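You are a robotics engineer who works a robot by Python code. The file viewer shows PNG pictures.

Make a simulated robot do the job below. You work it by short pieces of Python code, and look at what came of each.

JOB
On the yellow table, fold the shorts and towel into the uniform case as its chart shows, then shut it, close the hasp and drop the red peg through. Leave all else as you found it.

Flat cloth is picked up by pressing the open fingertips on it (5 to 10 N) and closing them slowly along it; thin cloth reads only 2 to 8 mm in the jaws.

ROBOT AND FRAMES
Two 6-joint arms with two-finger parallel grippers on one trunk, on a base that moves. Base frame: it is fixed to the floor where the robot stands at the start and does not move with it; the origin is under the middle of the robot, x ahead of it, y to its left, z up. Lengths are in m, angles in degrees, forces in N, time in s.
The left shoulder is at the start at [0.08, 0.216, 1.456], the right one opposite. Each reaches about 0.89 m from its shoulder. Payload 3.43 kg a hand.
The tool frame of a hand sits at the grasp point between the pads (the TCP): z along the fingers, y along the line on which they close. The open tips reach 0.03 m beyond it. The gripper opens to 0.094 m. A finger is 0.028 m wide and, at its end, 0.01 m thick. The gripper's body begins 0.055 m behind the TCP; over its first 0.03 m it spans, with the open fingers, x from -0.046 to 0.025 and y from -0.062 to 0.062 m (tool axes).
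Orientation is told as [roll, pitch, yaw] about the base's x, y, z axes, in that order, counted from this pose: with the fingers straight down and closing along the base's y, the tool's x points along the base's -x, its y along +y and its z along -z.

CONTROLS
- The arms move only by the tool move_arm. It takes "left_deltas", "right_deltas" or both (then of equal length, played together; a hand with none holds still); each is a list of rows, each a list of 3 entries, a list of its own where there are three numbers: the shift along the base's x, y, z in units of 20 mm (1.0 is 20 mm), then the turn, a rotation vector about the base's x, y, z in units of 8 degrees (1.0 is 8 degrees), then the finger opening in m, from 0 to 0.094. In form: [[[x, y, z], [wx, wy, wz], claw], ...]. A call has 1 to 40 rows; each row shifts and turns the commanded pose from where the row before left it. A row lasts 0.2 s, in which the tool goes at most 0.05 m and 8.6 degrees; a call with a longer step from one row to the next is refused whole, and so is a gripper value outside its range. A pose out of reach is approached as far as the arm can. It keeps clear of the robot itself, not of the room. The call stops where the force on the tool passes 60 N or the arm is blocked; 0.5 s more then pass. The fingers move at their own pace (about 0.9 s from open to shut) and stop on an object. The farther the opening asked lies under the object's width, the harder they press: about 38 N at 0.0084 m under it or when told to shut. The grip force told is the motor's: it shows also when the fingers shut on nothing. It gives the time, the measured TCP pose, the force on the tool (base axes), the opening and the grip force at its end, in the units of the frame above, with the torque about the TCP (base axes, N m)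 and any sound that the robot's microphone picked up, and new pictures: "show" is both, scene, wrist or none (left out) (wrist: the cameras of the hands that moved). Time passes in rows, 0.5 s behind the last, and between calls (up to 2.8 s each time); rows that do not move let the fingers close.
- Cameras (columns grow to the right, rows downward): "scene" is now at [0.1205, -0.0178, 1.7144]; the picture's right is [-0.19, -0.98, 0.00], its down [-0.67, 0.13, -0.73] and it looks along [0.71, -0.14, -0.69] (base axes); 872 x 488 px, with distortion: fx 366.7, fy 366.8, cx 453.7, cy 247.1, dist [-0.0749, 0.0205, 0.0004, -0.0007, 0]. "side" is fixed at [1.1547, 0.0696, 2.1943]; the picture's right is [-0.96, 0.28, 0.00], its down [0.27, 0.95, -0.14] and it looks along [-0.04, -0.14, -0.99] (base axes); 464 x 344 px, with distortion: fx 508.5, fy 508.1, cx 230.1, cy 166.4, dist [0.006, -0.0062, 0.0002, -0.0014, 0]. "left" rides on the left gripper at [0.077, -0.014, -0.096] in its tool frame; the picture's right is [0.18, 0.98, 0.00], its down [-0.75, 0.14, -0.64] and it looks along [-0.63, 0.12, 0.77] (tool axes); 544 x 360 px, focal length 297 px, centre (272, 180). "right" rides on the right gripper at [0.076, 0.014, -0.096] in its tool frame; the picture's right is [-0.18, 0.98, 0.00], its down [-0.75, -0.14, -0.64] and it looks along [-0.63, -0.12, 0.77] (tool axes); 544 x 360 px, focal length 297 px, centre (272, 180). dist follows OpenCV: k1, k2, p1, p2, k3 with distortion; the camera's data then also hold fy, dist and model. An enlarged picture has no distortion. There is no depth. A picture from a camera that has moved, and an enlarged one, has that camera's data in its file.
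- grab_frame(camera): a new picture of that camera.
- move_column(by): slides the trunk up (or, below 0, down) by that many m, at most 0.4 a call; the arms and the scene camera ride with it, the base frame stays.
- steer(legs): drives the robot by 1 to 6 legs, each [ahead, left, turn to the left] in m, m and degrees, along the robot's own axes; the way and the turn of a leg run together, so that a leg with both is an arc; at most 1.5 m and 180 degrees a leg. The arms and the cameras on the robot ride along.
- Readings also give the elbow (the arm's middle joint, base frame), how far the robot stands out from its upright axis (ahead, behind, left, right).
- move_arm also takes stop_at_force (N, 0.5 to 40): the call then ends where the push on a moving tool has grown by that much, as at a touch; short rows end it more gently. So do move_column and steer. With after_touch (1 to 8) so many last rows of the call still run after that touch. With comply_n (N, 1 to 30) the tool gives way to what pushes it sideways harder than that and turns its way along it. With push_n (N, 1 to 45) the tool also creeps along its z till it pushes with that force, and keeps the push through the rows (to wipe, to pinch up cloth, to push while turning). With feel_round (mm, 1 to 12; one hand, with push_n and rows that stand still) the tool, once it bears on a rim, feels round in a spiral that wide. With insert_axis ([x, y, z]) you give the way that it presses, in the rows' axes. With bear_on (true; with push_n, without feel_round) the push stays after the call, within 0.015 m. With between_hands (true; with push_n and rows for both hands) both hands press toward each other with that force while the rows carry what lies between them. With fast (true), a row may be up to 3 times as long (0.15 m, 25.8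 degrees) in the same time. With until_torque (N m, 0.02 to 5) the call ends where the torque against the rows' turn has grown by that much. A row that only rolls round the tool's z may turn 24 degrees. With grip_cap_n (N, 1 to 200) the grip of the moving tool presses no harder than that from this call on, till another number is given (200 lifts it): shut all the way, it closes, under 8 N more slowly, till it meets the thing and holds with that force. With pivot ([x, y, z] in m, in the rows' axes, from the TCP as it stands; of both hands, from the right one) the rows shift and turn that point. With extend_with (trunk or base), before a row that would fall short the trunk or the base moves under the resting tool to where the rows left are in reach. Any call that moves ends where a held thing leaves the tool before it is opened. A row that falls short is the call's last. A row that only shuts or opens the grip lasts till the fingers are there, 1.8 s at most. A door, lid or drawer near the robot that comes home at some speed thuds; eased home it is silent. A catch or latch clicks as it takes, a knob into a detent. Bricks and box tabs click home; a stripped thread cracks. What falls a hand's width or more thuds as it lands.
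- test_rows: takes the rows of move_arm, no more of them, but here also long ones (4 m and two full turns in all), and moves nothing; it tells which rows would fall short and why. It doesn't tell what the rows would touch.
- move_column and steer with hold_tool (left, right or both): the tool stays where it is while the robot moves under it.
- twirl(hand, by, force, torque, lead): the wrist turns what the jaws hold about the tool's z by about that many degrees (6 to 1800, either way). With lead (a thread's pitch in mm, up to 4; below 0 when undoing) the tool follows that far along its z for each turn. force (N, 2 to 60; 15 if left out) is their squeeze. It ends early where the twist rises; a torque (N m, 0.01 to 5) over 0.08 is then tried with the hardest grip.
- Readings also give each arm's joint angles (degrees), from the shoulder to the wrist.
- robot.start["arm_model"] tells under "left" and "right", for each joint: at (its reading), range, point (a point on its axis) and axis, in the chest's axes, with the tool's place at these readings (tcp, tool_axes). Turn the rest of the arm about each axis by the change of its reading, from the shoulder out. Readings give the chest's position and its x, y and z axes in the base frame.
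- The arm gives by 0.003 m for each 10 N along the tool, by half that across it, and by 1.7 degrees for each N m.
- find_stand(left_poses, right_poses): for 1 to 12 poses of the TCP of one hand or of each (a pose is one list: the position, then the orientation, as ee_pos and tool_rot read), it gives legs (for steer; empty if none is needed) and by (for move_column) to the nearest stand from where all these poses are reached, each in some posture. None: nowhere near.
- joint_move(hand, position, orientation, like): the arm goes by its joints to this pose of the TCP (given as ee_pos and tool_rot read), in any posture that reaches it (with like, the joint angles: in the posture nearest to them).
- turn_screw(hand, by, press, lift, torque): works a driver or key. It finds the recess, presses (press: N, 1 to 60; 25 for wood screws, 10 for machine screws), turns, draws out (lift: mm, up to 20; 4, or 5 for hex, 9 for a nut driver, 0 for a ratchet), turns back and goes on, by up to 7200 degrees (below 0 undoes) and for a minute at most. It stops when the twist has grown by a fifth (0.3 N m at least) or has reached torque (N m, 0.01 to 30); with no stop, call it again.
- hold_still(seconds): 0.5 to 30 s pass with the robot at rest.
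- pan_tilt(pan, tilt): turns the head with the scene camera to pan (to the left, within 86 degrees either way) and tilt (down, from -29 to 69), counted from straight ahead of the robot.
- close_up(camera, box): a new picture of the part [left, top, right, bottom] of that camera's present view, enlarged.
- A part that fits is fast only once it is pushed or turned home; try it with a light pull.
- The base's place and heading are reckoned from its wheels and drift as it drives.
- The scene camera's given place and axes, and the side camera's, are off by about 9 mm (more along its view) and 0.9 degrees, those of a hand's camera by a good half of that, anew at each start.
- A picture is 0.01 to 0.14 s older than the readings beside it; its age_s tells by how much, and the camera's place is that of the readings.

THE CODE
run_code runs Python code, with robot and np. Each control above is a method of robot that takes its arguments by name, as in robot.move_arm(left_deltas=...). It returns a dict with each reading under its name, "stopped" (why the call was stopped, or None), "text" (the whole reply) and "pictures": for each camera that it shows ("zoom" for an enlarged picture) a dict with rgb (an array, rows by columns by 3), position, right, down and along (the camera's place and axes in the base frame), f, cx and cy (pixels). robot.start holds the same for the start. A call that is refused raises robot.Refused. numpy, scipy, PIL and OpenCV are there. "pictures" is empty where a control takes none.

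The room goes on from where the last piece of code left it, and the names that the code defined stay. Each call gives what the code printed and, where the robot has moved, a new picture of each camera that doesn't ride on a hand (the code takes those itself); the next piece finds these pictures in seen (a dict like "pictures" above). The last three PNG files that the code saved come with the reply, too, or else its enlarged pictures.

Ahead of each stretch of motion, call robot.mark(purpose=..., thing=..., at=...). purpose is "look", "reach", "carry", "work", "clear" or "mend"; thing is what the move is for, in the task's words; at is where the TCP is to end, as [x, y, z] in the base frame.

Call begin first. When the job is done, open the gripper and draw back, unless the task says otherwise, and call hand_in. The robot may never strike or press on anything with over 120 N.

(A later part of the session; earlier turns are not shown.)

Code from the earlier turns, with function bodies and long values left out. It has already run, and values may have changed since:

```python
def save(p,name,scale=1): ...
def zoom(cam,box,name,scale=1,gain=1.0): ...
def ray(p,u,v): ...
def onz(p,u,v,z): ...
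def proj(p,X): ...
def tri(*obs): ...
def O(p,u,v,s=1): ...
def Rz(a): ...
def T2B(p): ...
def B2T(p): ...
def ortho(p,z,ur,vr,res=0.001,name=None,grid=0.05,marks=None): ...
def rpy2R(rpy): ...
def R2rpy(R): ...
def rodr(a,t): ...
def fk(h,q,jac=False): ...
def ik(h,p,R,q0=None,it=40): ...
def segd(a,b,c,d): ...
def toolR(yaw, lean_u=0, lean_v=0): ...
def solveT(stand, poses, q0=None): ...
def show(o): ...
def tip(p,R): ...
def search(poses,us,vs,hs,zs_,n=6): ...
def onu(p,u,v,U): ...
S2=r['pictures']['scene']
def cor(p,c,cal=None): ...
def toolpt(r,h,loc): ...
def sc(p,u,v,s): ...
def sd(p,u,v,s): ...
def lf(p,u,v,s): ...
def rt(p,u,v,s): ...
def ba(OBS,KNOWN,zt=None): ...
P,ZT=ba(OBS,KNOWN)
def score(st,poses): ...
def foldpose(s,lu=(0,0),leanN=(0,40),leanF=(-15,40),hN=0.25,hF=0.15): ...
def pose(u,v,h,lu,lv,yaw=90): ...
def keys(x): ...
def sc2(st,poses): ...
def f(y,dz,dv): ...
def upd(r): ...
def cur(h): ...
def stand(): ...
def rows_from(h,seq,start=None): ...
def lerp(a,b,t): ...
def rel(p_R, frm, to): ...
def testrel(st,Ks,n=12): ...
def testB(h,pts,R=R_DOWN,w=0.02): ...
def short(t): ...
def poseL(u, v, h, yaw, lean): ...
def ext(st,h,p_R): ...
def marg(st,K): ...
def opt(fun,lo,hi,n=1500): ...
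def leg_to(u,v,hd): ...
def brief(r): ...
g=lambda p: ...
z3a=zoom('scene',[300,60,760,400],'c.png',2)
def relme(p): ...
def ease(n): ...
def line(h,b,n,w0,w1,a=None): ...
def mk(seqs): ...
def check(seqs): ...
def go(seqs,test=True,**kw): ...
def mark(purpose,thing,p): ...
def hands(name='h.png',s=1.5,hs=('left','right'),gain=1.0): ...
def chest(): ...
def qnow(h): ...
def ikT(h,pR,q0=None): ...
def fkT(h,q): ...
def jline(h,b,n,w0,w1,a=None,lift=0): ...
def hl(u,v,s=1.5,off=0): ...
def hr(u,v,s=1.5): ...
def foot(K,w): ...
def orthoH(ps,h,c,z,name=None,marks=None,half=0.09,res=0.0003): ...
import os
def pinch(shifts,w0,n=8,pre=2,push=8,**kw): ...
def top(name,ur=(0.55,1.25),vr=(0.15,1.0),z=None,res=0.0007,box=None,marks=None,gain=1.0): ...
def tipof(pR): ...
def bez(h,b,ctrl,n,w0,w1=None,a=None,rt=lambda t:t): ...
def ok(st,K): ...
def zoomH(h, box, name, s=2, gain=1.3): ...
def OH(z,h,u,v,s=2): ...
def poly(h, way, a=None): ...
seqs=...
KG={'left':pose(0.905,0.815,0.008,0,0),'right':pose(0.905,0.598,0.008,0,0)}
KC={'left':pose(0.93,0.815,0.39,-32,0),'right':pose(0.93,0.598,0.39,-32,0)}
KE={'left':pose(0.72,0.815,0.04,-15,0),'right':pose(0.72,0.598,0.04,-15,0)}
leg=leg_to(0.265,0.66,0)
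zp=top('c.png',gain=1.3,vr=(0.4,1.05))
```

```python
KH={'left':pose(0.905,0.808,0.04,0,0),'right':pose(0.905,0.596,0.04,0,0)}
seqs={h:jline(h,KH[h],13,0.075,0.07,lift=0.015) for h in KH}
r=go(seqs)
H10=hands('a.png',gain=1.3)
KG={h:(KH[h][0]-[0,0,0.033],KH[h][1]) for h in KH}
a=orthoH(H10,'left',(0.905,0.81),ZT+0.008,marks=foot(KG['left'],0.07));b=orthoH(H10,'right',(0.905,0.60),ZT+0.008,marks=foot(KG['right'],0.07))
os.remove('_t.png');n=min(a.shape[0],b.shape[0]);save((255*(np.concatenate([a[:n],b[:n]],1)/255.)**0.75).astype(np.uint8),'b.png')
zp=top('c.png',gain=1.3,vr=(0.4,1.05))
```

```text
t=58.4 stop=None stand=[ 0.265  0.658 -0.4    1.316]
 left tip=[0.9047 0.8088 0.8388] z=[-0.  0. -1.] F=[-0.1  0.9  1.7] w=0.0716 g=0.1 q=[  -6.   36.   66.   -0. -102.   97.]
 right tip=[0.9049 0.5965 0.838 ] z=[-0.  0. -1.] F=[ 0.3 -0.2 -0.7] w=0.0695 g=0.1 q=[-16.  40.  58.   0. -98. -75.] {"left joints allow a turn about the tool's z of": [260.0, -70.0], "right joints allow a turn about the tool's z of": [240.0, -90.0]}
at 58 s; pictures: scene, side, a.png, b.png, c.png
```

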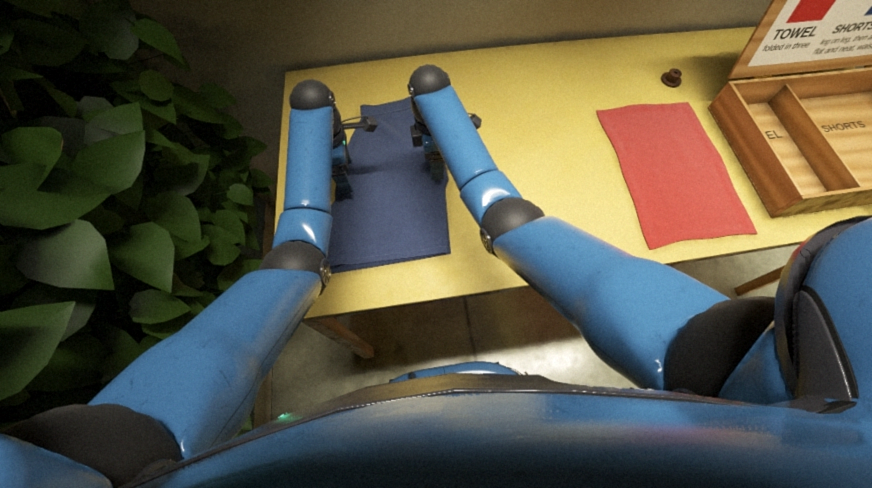

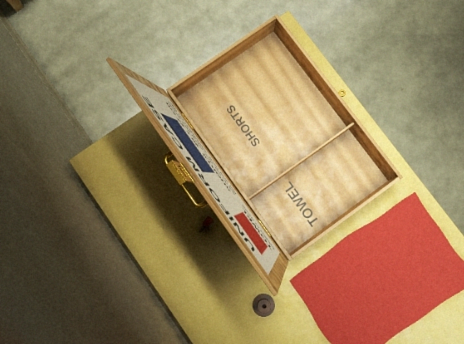

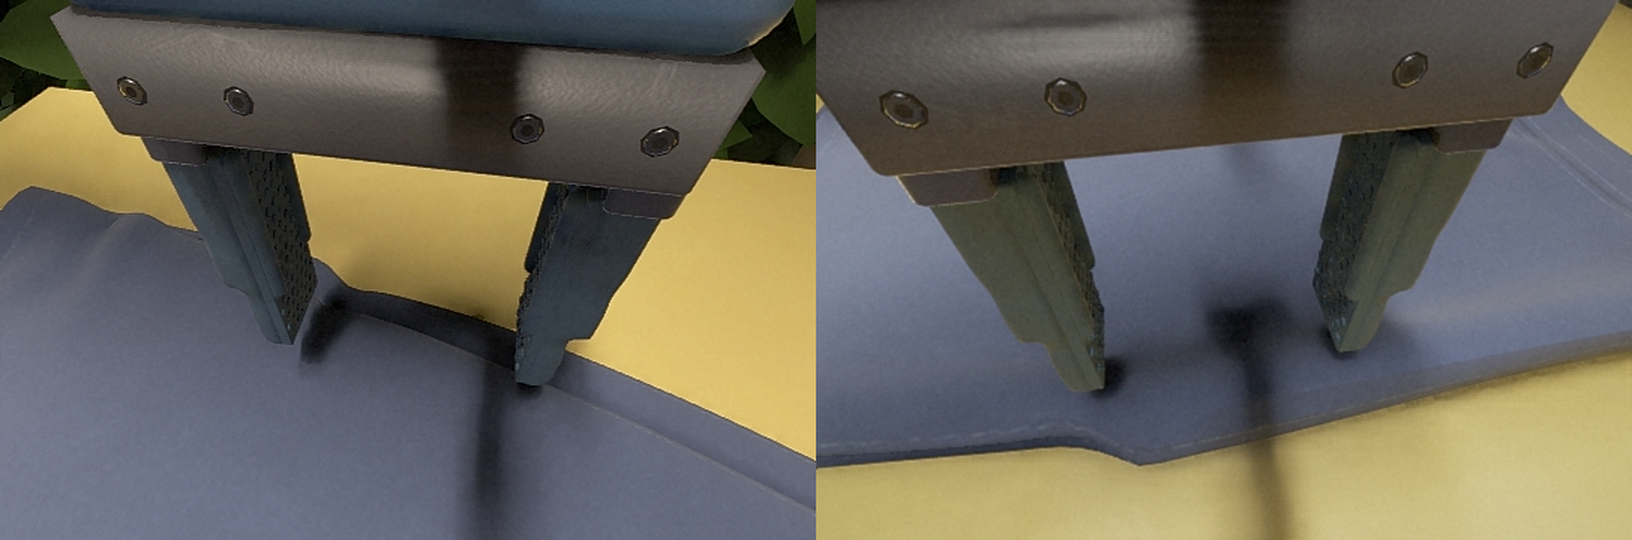

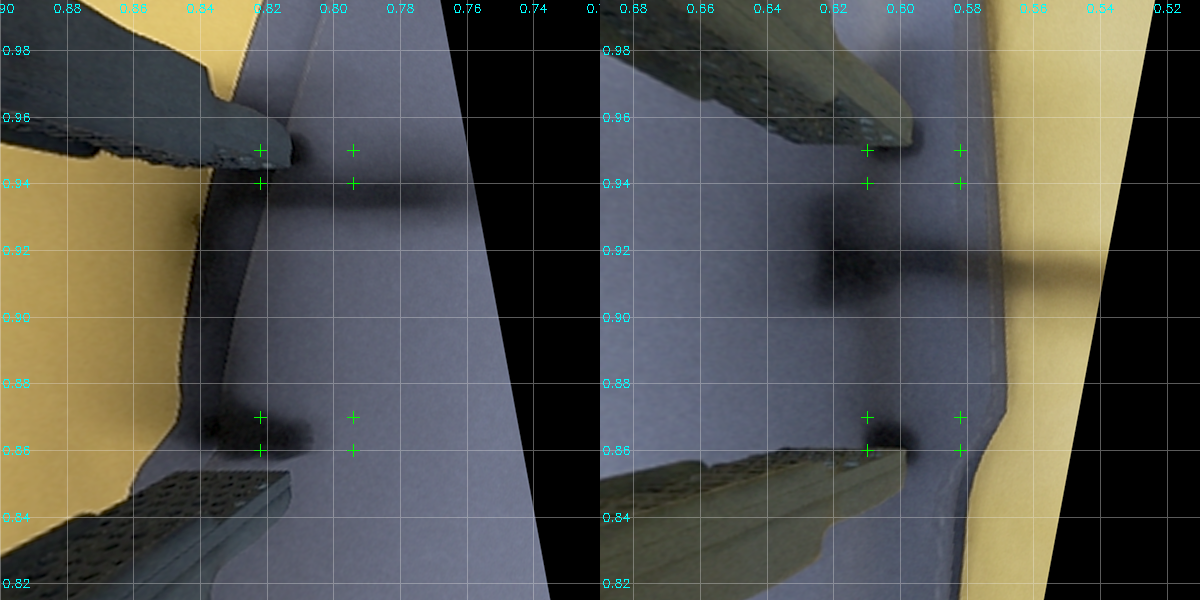

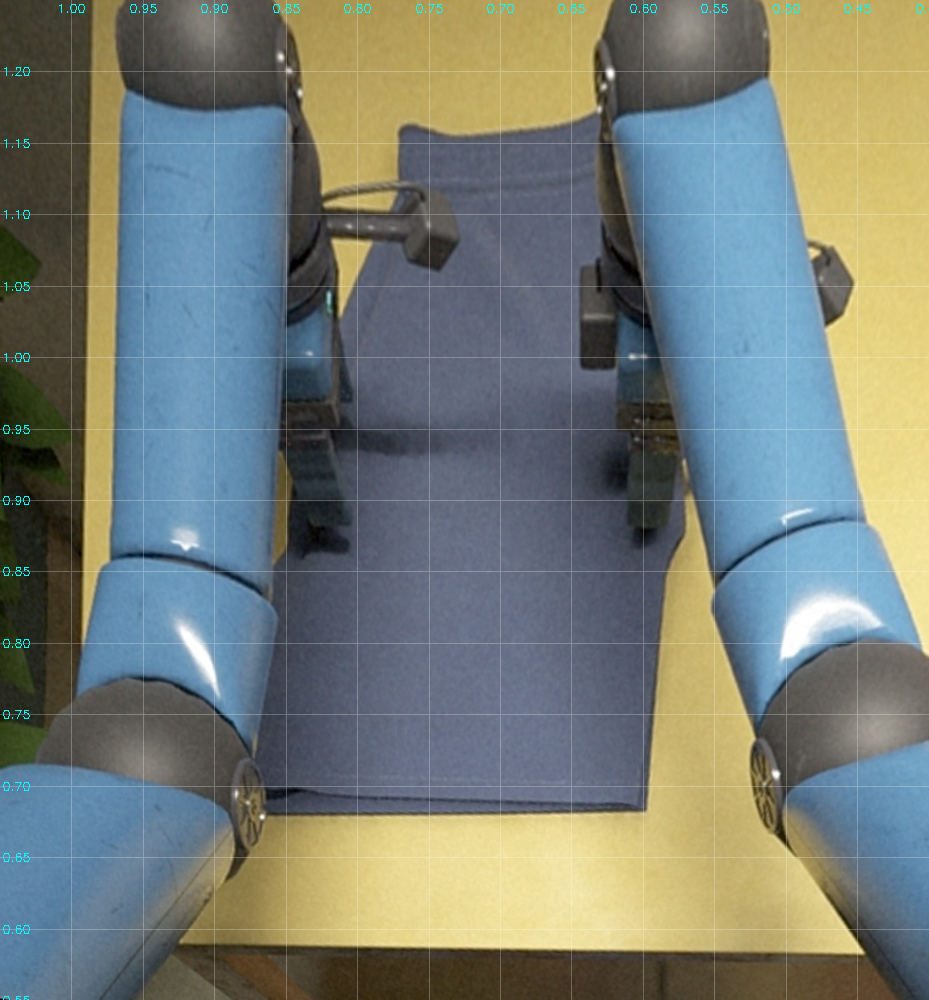

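```python
K={'left':pose(0.905,0.803,0.010,0,0),'right':pose(0.905,0.598,0.010,0,0)}
seqs={h:line(h,K[h],4,0.07,0.07)+[K[h]+(0.07,)]*4 for h in K}
r=go(seqs,push_n=8)
mark('work','shorts',K['right'][0])
r=pinch({'left':[0,0,0],'right':[0,0,0]},0.07,n=9,pre=2)
H11=hands('a.png',gain=1.3)
zp=top('c.png',gain=1.3,vr=(0.4,1.05))
```

```text
t=60.5 stop=None stand=[ 0.265  0.658 -0.4    1.316]
 left tip=[0.9035 0.8022 0.8108] z=[-0.   -0.01 -1.  ] F=[-0.9  0.8  1.9] w=0.0716 g=0.2 q=[ -7.  36.  61.   0. -97.  97.]
 right tip=[0.9052 0.598  0.8064] z=[ 0.01 -0.01 -1.  ] F=[-0.4  0.6  8.3] w=0.0694 g=0.0 q=[-16.  41.  51.  -0. -92. -74.] {'left_mean force': [-1.04, 0.41, 1.77], 'right_mean force': [-1.06, -0.23, 10.66], "left joints allow a turn about the tool's z of": [270.0, -70.0], "right joints allow a turn about the tool's z of": [240.0, -90.0]}
t=69.9 stop=None stand=[ 0.265  0.658 -0.4    1.316]
 left tip=[0.9044 0.8023 0.8056] z=[ 0.01 -0.   -1.  ] F=[ 1.  -0.1  7.8] w=0.0085 g=19.2 q=[ -7.  36.  60.   0. -96.  97.]
 right tip=[0.905  0.5984 0.8061] z=[ 0. -0. -1.] F=[-2.   2.1  7.7] w=0.0082 g=20.9 q=[-16.  41.  50.  -0. -92. -74.] {'left_mean force': [0.45, 0.44, 7.26], 'right_mean force': [-1.56, 1.31, 7.7], "left joints allow a turn about the tool's z of": [270.0, -70.0], "right joints allow a turn about the tool's z of": [240.0, -90.0]}
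at 70 s; pictures: scene, side, a.png, c.png
```

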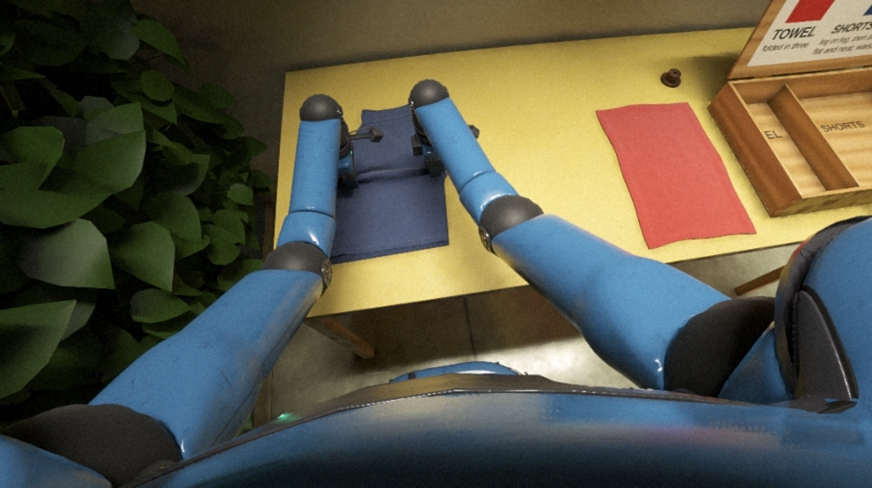

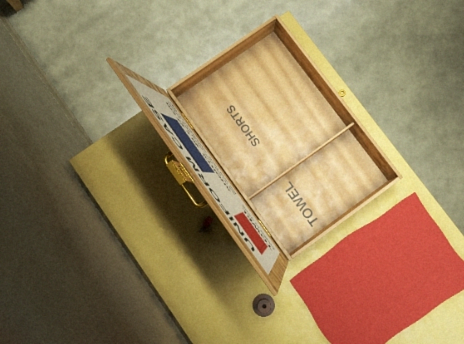

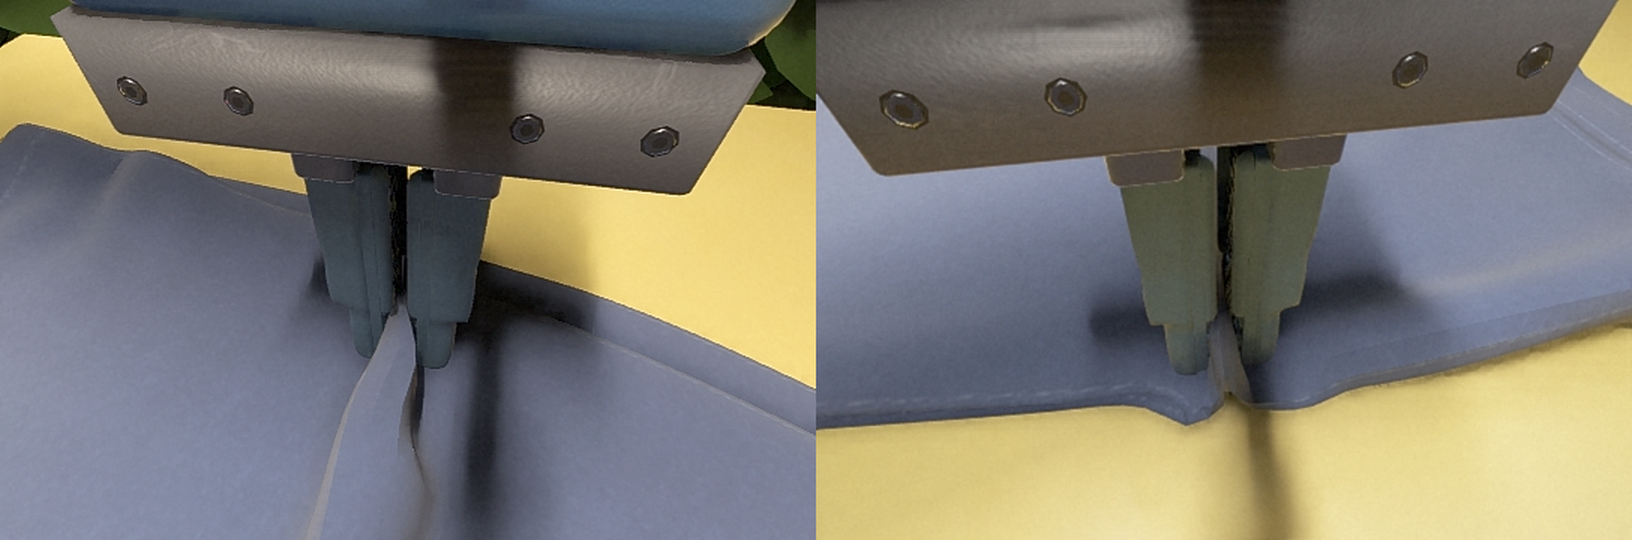

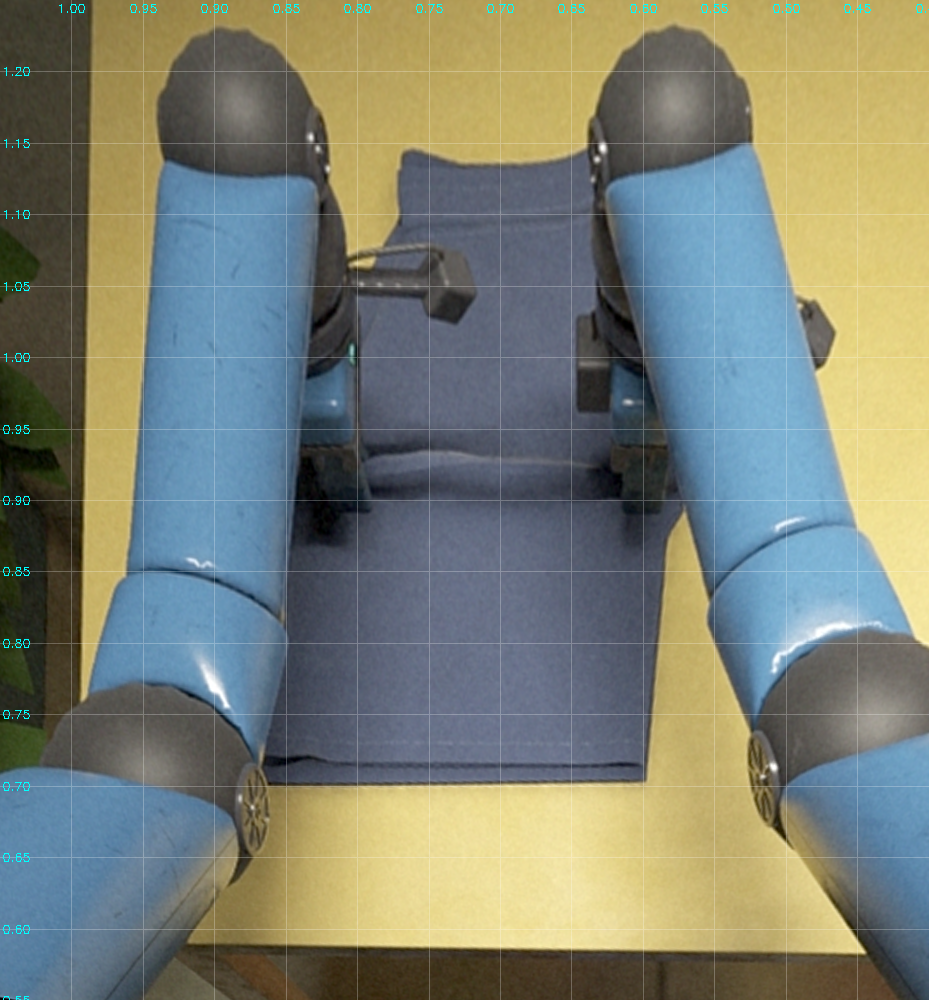

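```python
mark('work','shorts',cur('right')[0]+[0,0,0.18])
r=brief(robot.move_column(by=0.18))
H11=hands('a.png',gain=1.3)
zp=zoom('scene',[270,60,520,280],'b.png',2,1.3)
```

```text
t=72.7 stop=None stand=[ 0.265  0.658 -0.4    1.495]
 left tip=[0.9052 0.8026 0.9799] z=[ 0.   -0.01 -1.  ] F=[ 0.8  1.2 -0.2] w=0.0082 g=17.4 q=[ -7.  36.  59.   0. -95.  97.]
 right tip=[0.9048 0.5977 0.9795] z=[-0. -0. -1.] F=[-0.   0.9 -0.4] w=0.0082 g=19.7 q=[-16.  41.  50.  -0. -91. -74.]
at 73 s; pictures: scene, side, a.png, b.png
```

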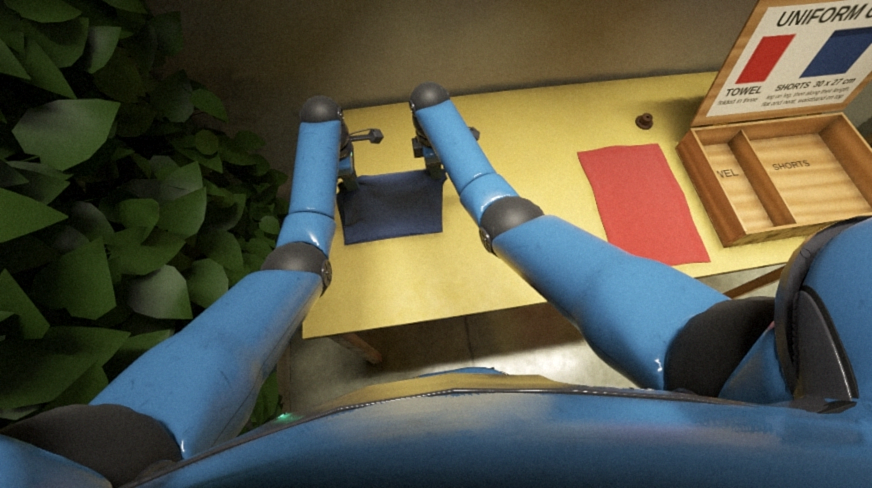

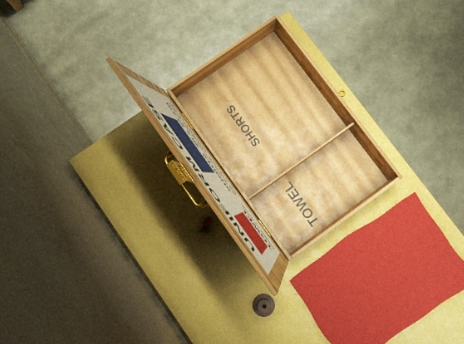

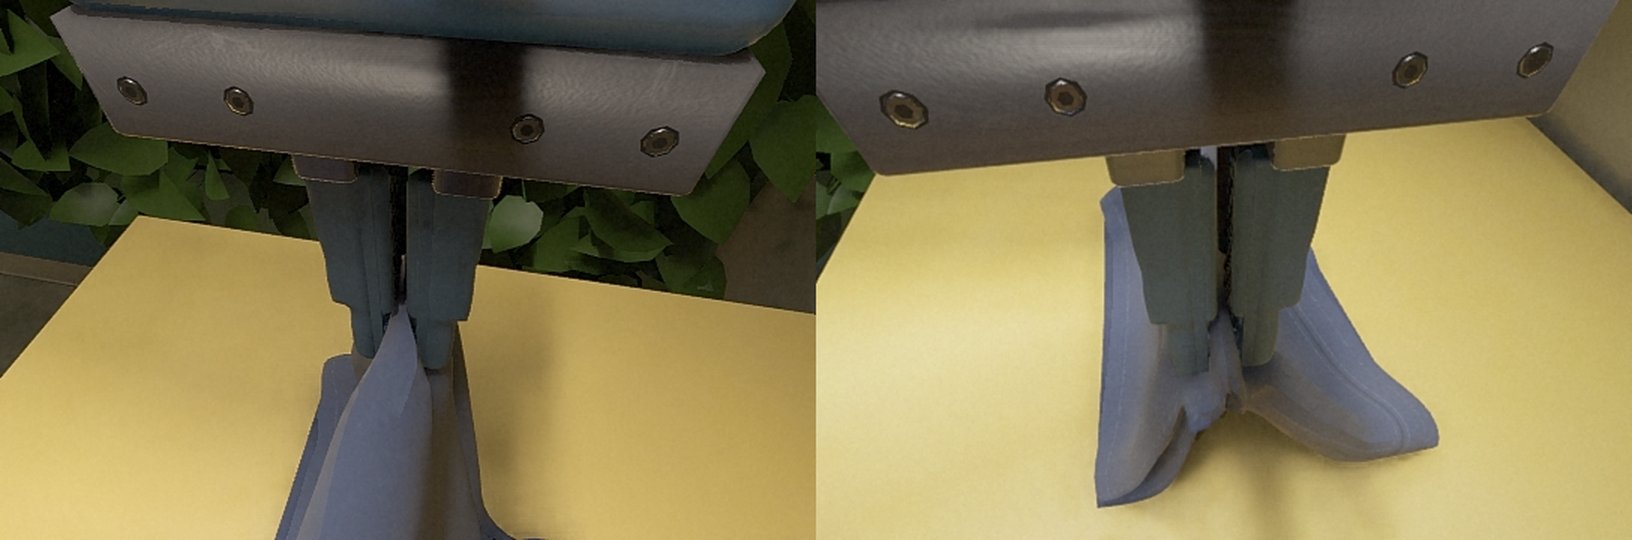

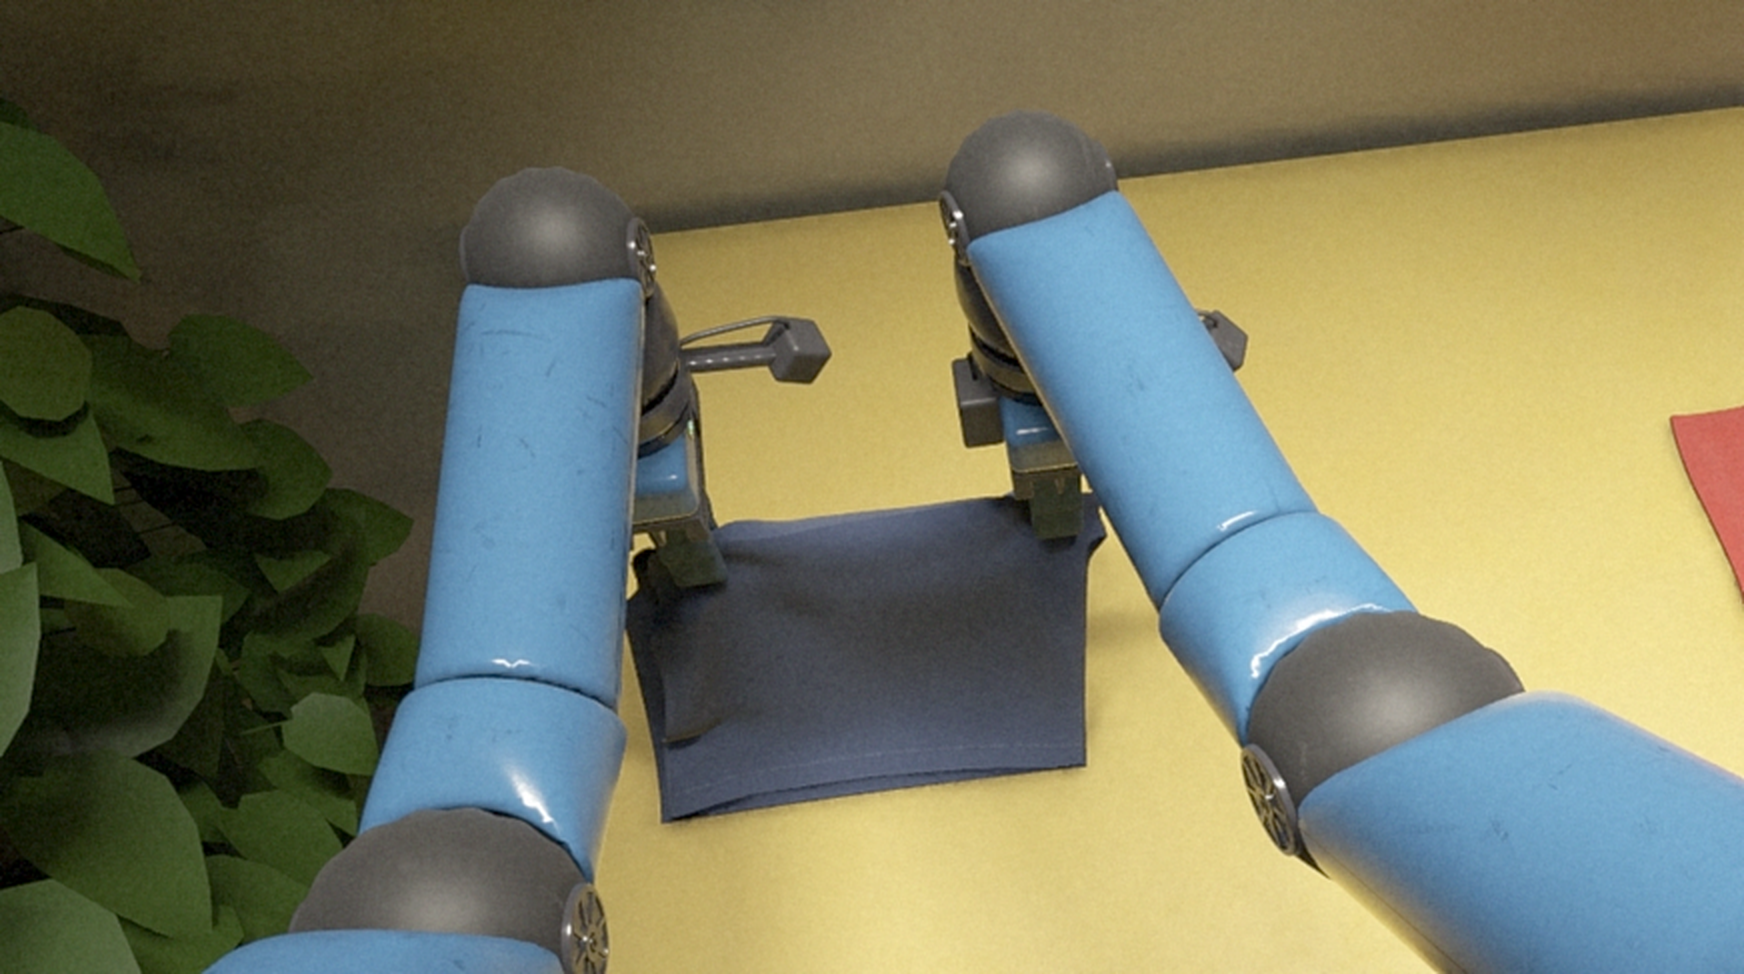

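```python
for uv in [(1401,409),(1391,471),(1199,188)]: print('other table leg',B2T(onz(cor(S2,'scene'),uv[0]/2,uv[1]/2,0)))
print('white top corner',B2T(onz(cor(S2,'scene'),1634/2,247/2,0.75)),'green',B2T(onz(cor(S2,'scene'),1700/2,172/2,0.75)))
KC={'left':pose(0.895,0.8026,0.37,-30,0),'right':pose(0.895,0.5977,0.37,-30,0)}
mark('carry','shorts',KC['right'][0]+[0,-1.283,0])
r=go({h:bez(h,KC[h],[],11,0) for h in KC})
H11=hands('a.png',gain=1.3)
zp=zoom('scene',[270,20,520,280],'b.png',2,1.3)
```

```text
other table leg [ 0.3262 -1.7277 -0.    ]
other table leg [ 0.1992 -1.5634  0.    ]
other table leg [ 1.2475 -1.7421  0.    ]
white top corner [ 0.2621 -1.6215  0.75  ] green [ 0.3252 -1.9039  0.75  ]
t=76.3 stop=None stand=[ 0.265  0.658 -0.4    1.495]
 left tip=[0.8942 0.8025 1.1691] z=[ 0.5   0.   -0.87] F=[ 0.2  2.3 -1. ] w=0.0078 g=16.3 q=[  -9.   24.  110.   -5. -104.   97.]
 right tip=[0.8944 0.5968 1.1693] z=[ 0.5  -0.   -0.87] F=[-1.1  2.9 -2.9] w=0.0077 g=18.3 q=[ -20.   27.  104.  -10. -103.  -75.] {"left joints allow a turn about the tool's z of": [270.0, -70.0], "right joints allow a turn about the tool's z of": [240.0, -90.0]}
at 77 s; pictures: scene, side, a.png, b.png
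```

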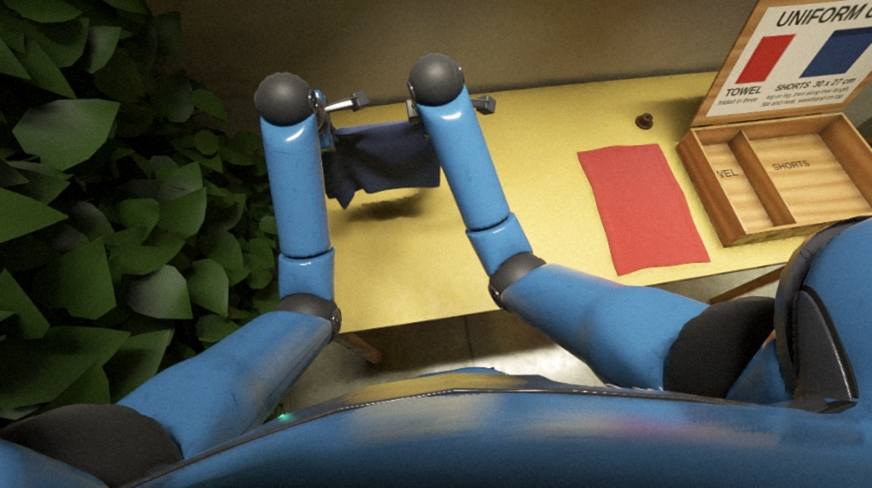

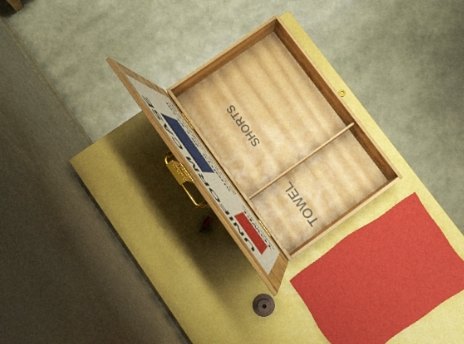

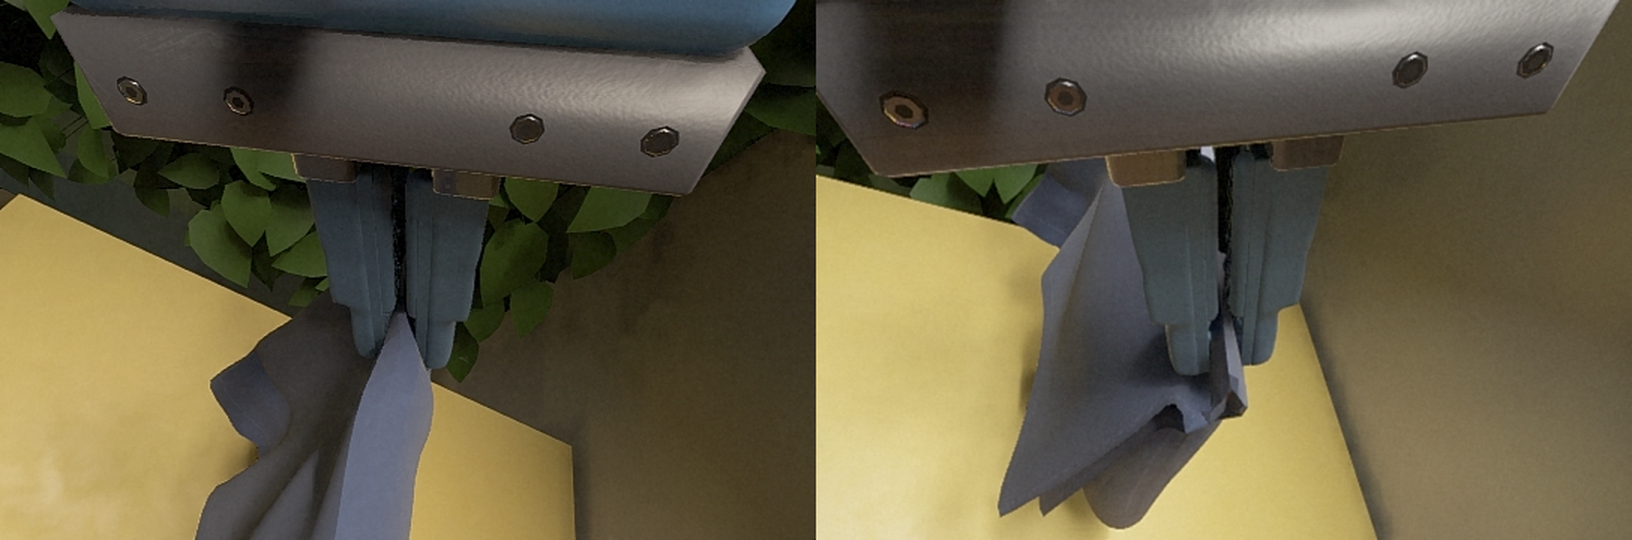

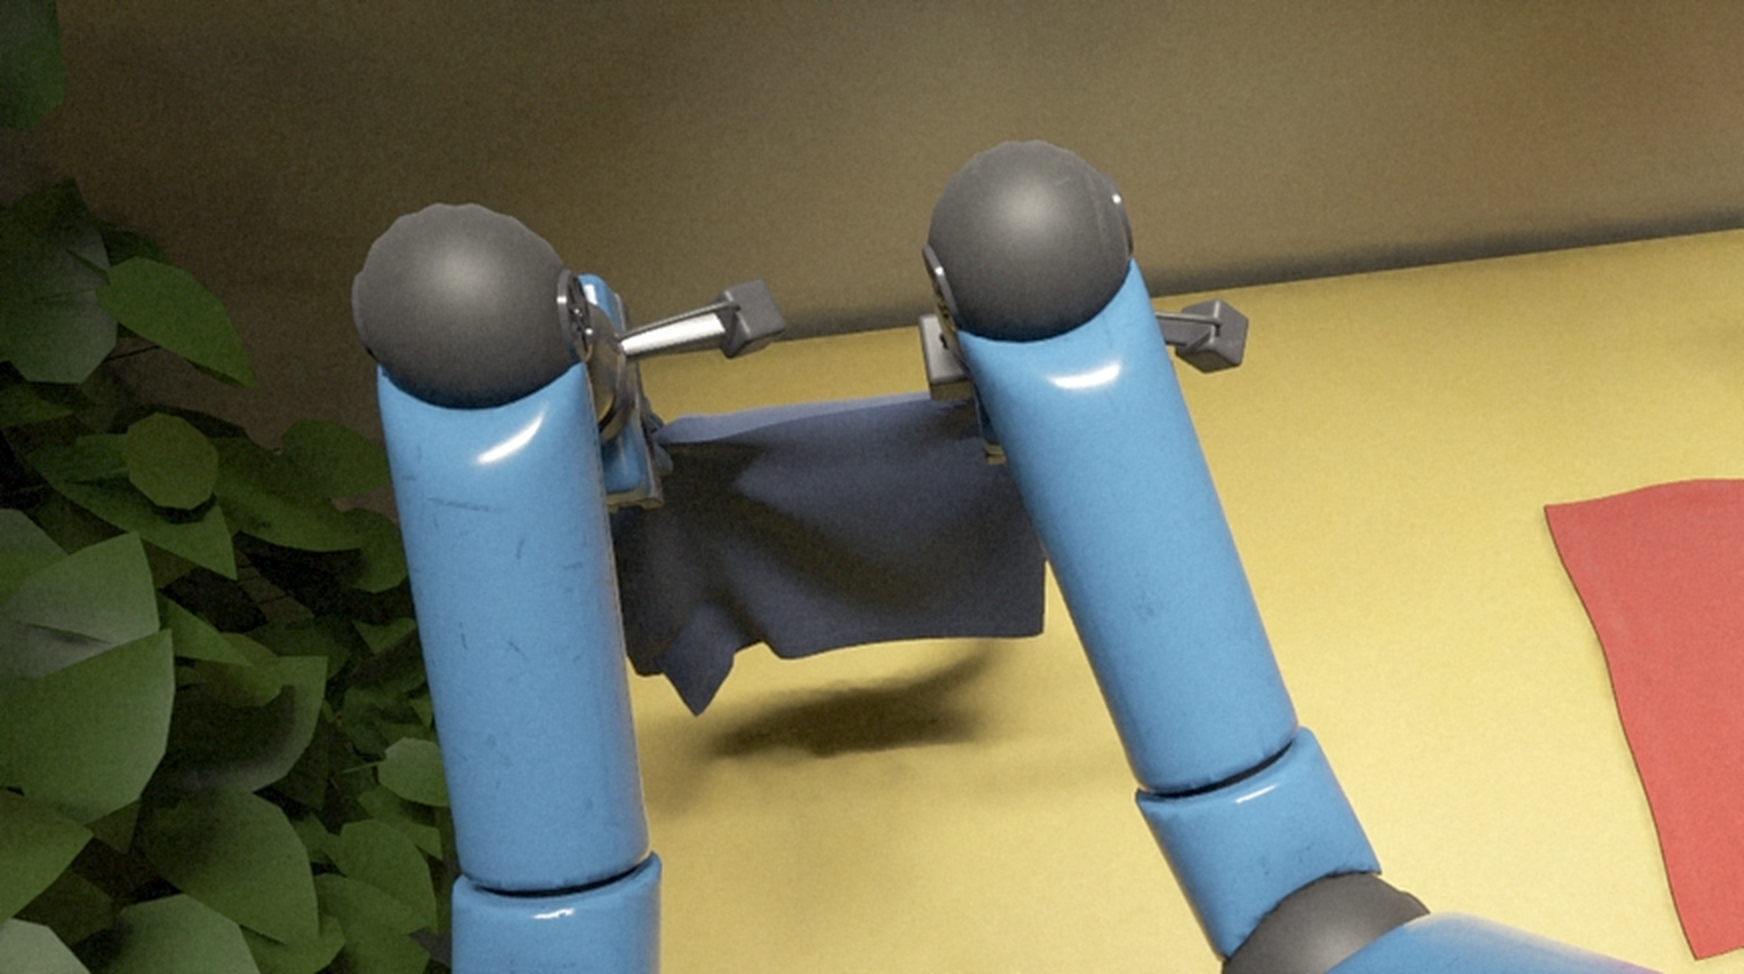

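```python
leg=leg_to(0.25,0.658-1.27,-0.8);print(leg)
r=brief(robot.steer(legs=[leg]))
H12=hands('a.png',gain=1.3)
zp=zoom('scene',[250,20,560,280],'b.png',2,1.3)
zd2=zoom('side',[150,0,430,230],'c.png',3,1.3)
```

```text
[-0.0016398559978297654, -1.2697756384234347, -0.40000000000000147]
t=87.2 stop=None stand=[ 0.257 -0.608 -1.2    1.495]
 left tip=[ 0.889  -0.4702  1.169 ] z=[ 0.5  -0.   -0.87] F=[-0.4  0.6 -1. ] w=0.0078 g=16.1 q=[  -9.   24.  110.   -5. -104.   97.]
 right tip=[ 0.8879 -0.6757  1.1693] z=[ 0.5  -0.01 -0.87] F=[-0.3  2.3 -0.6] w=0.0077 g=18.2 q=[ -20.   27.  104.  -10. -103.  -75.]
at 87 s; pictures: scene, side, a.png, b.png, c.png
```

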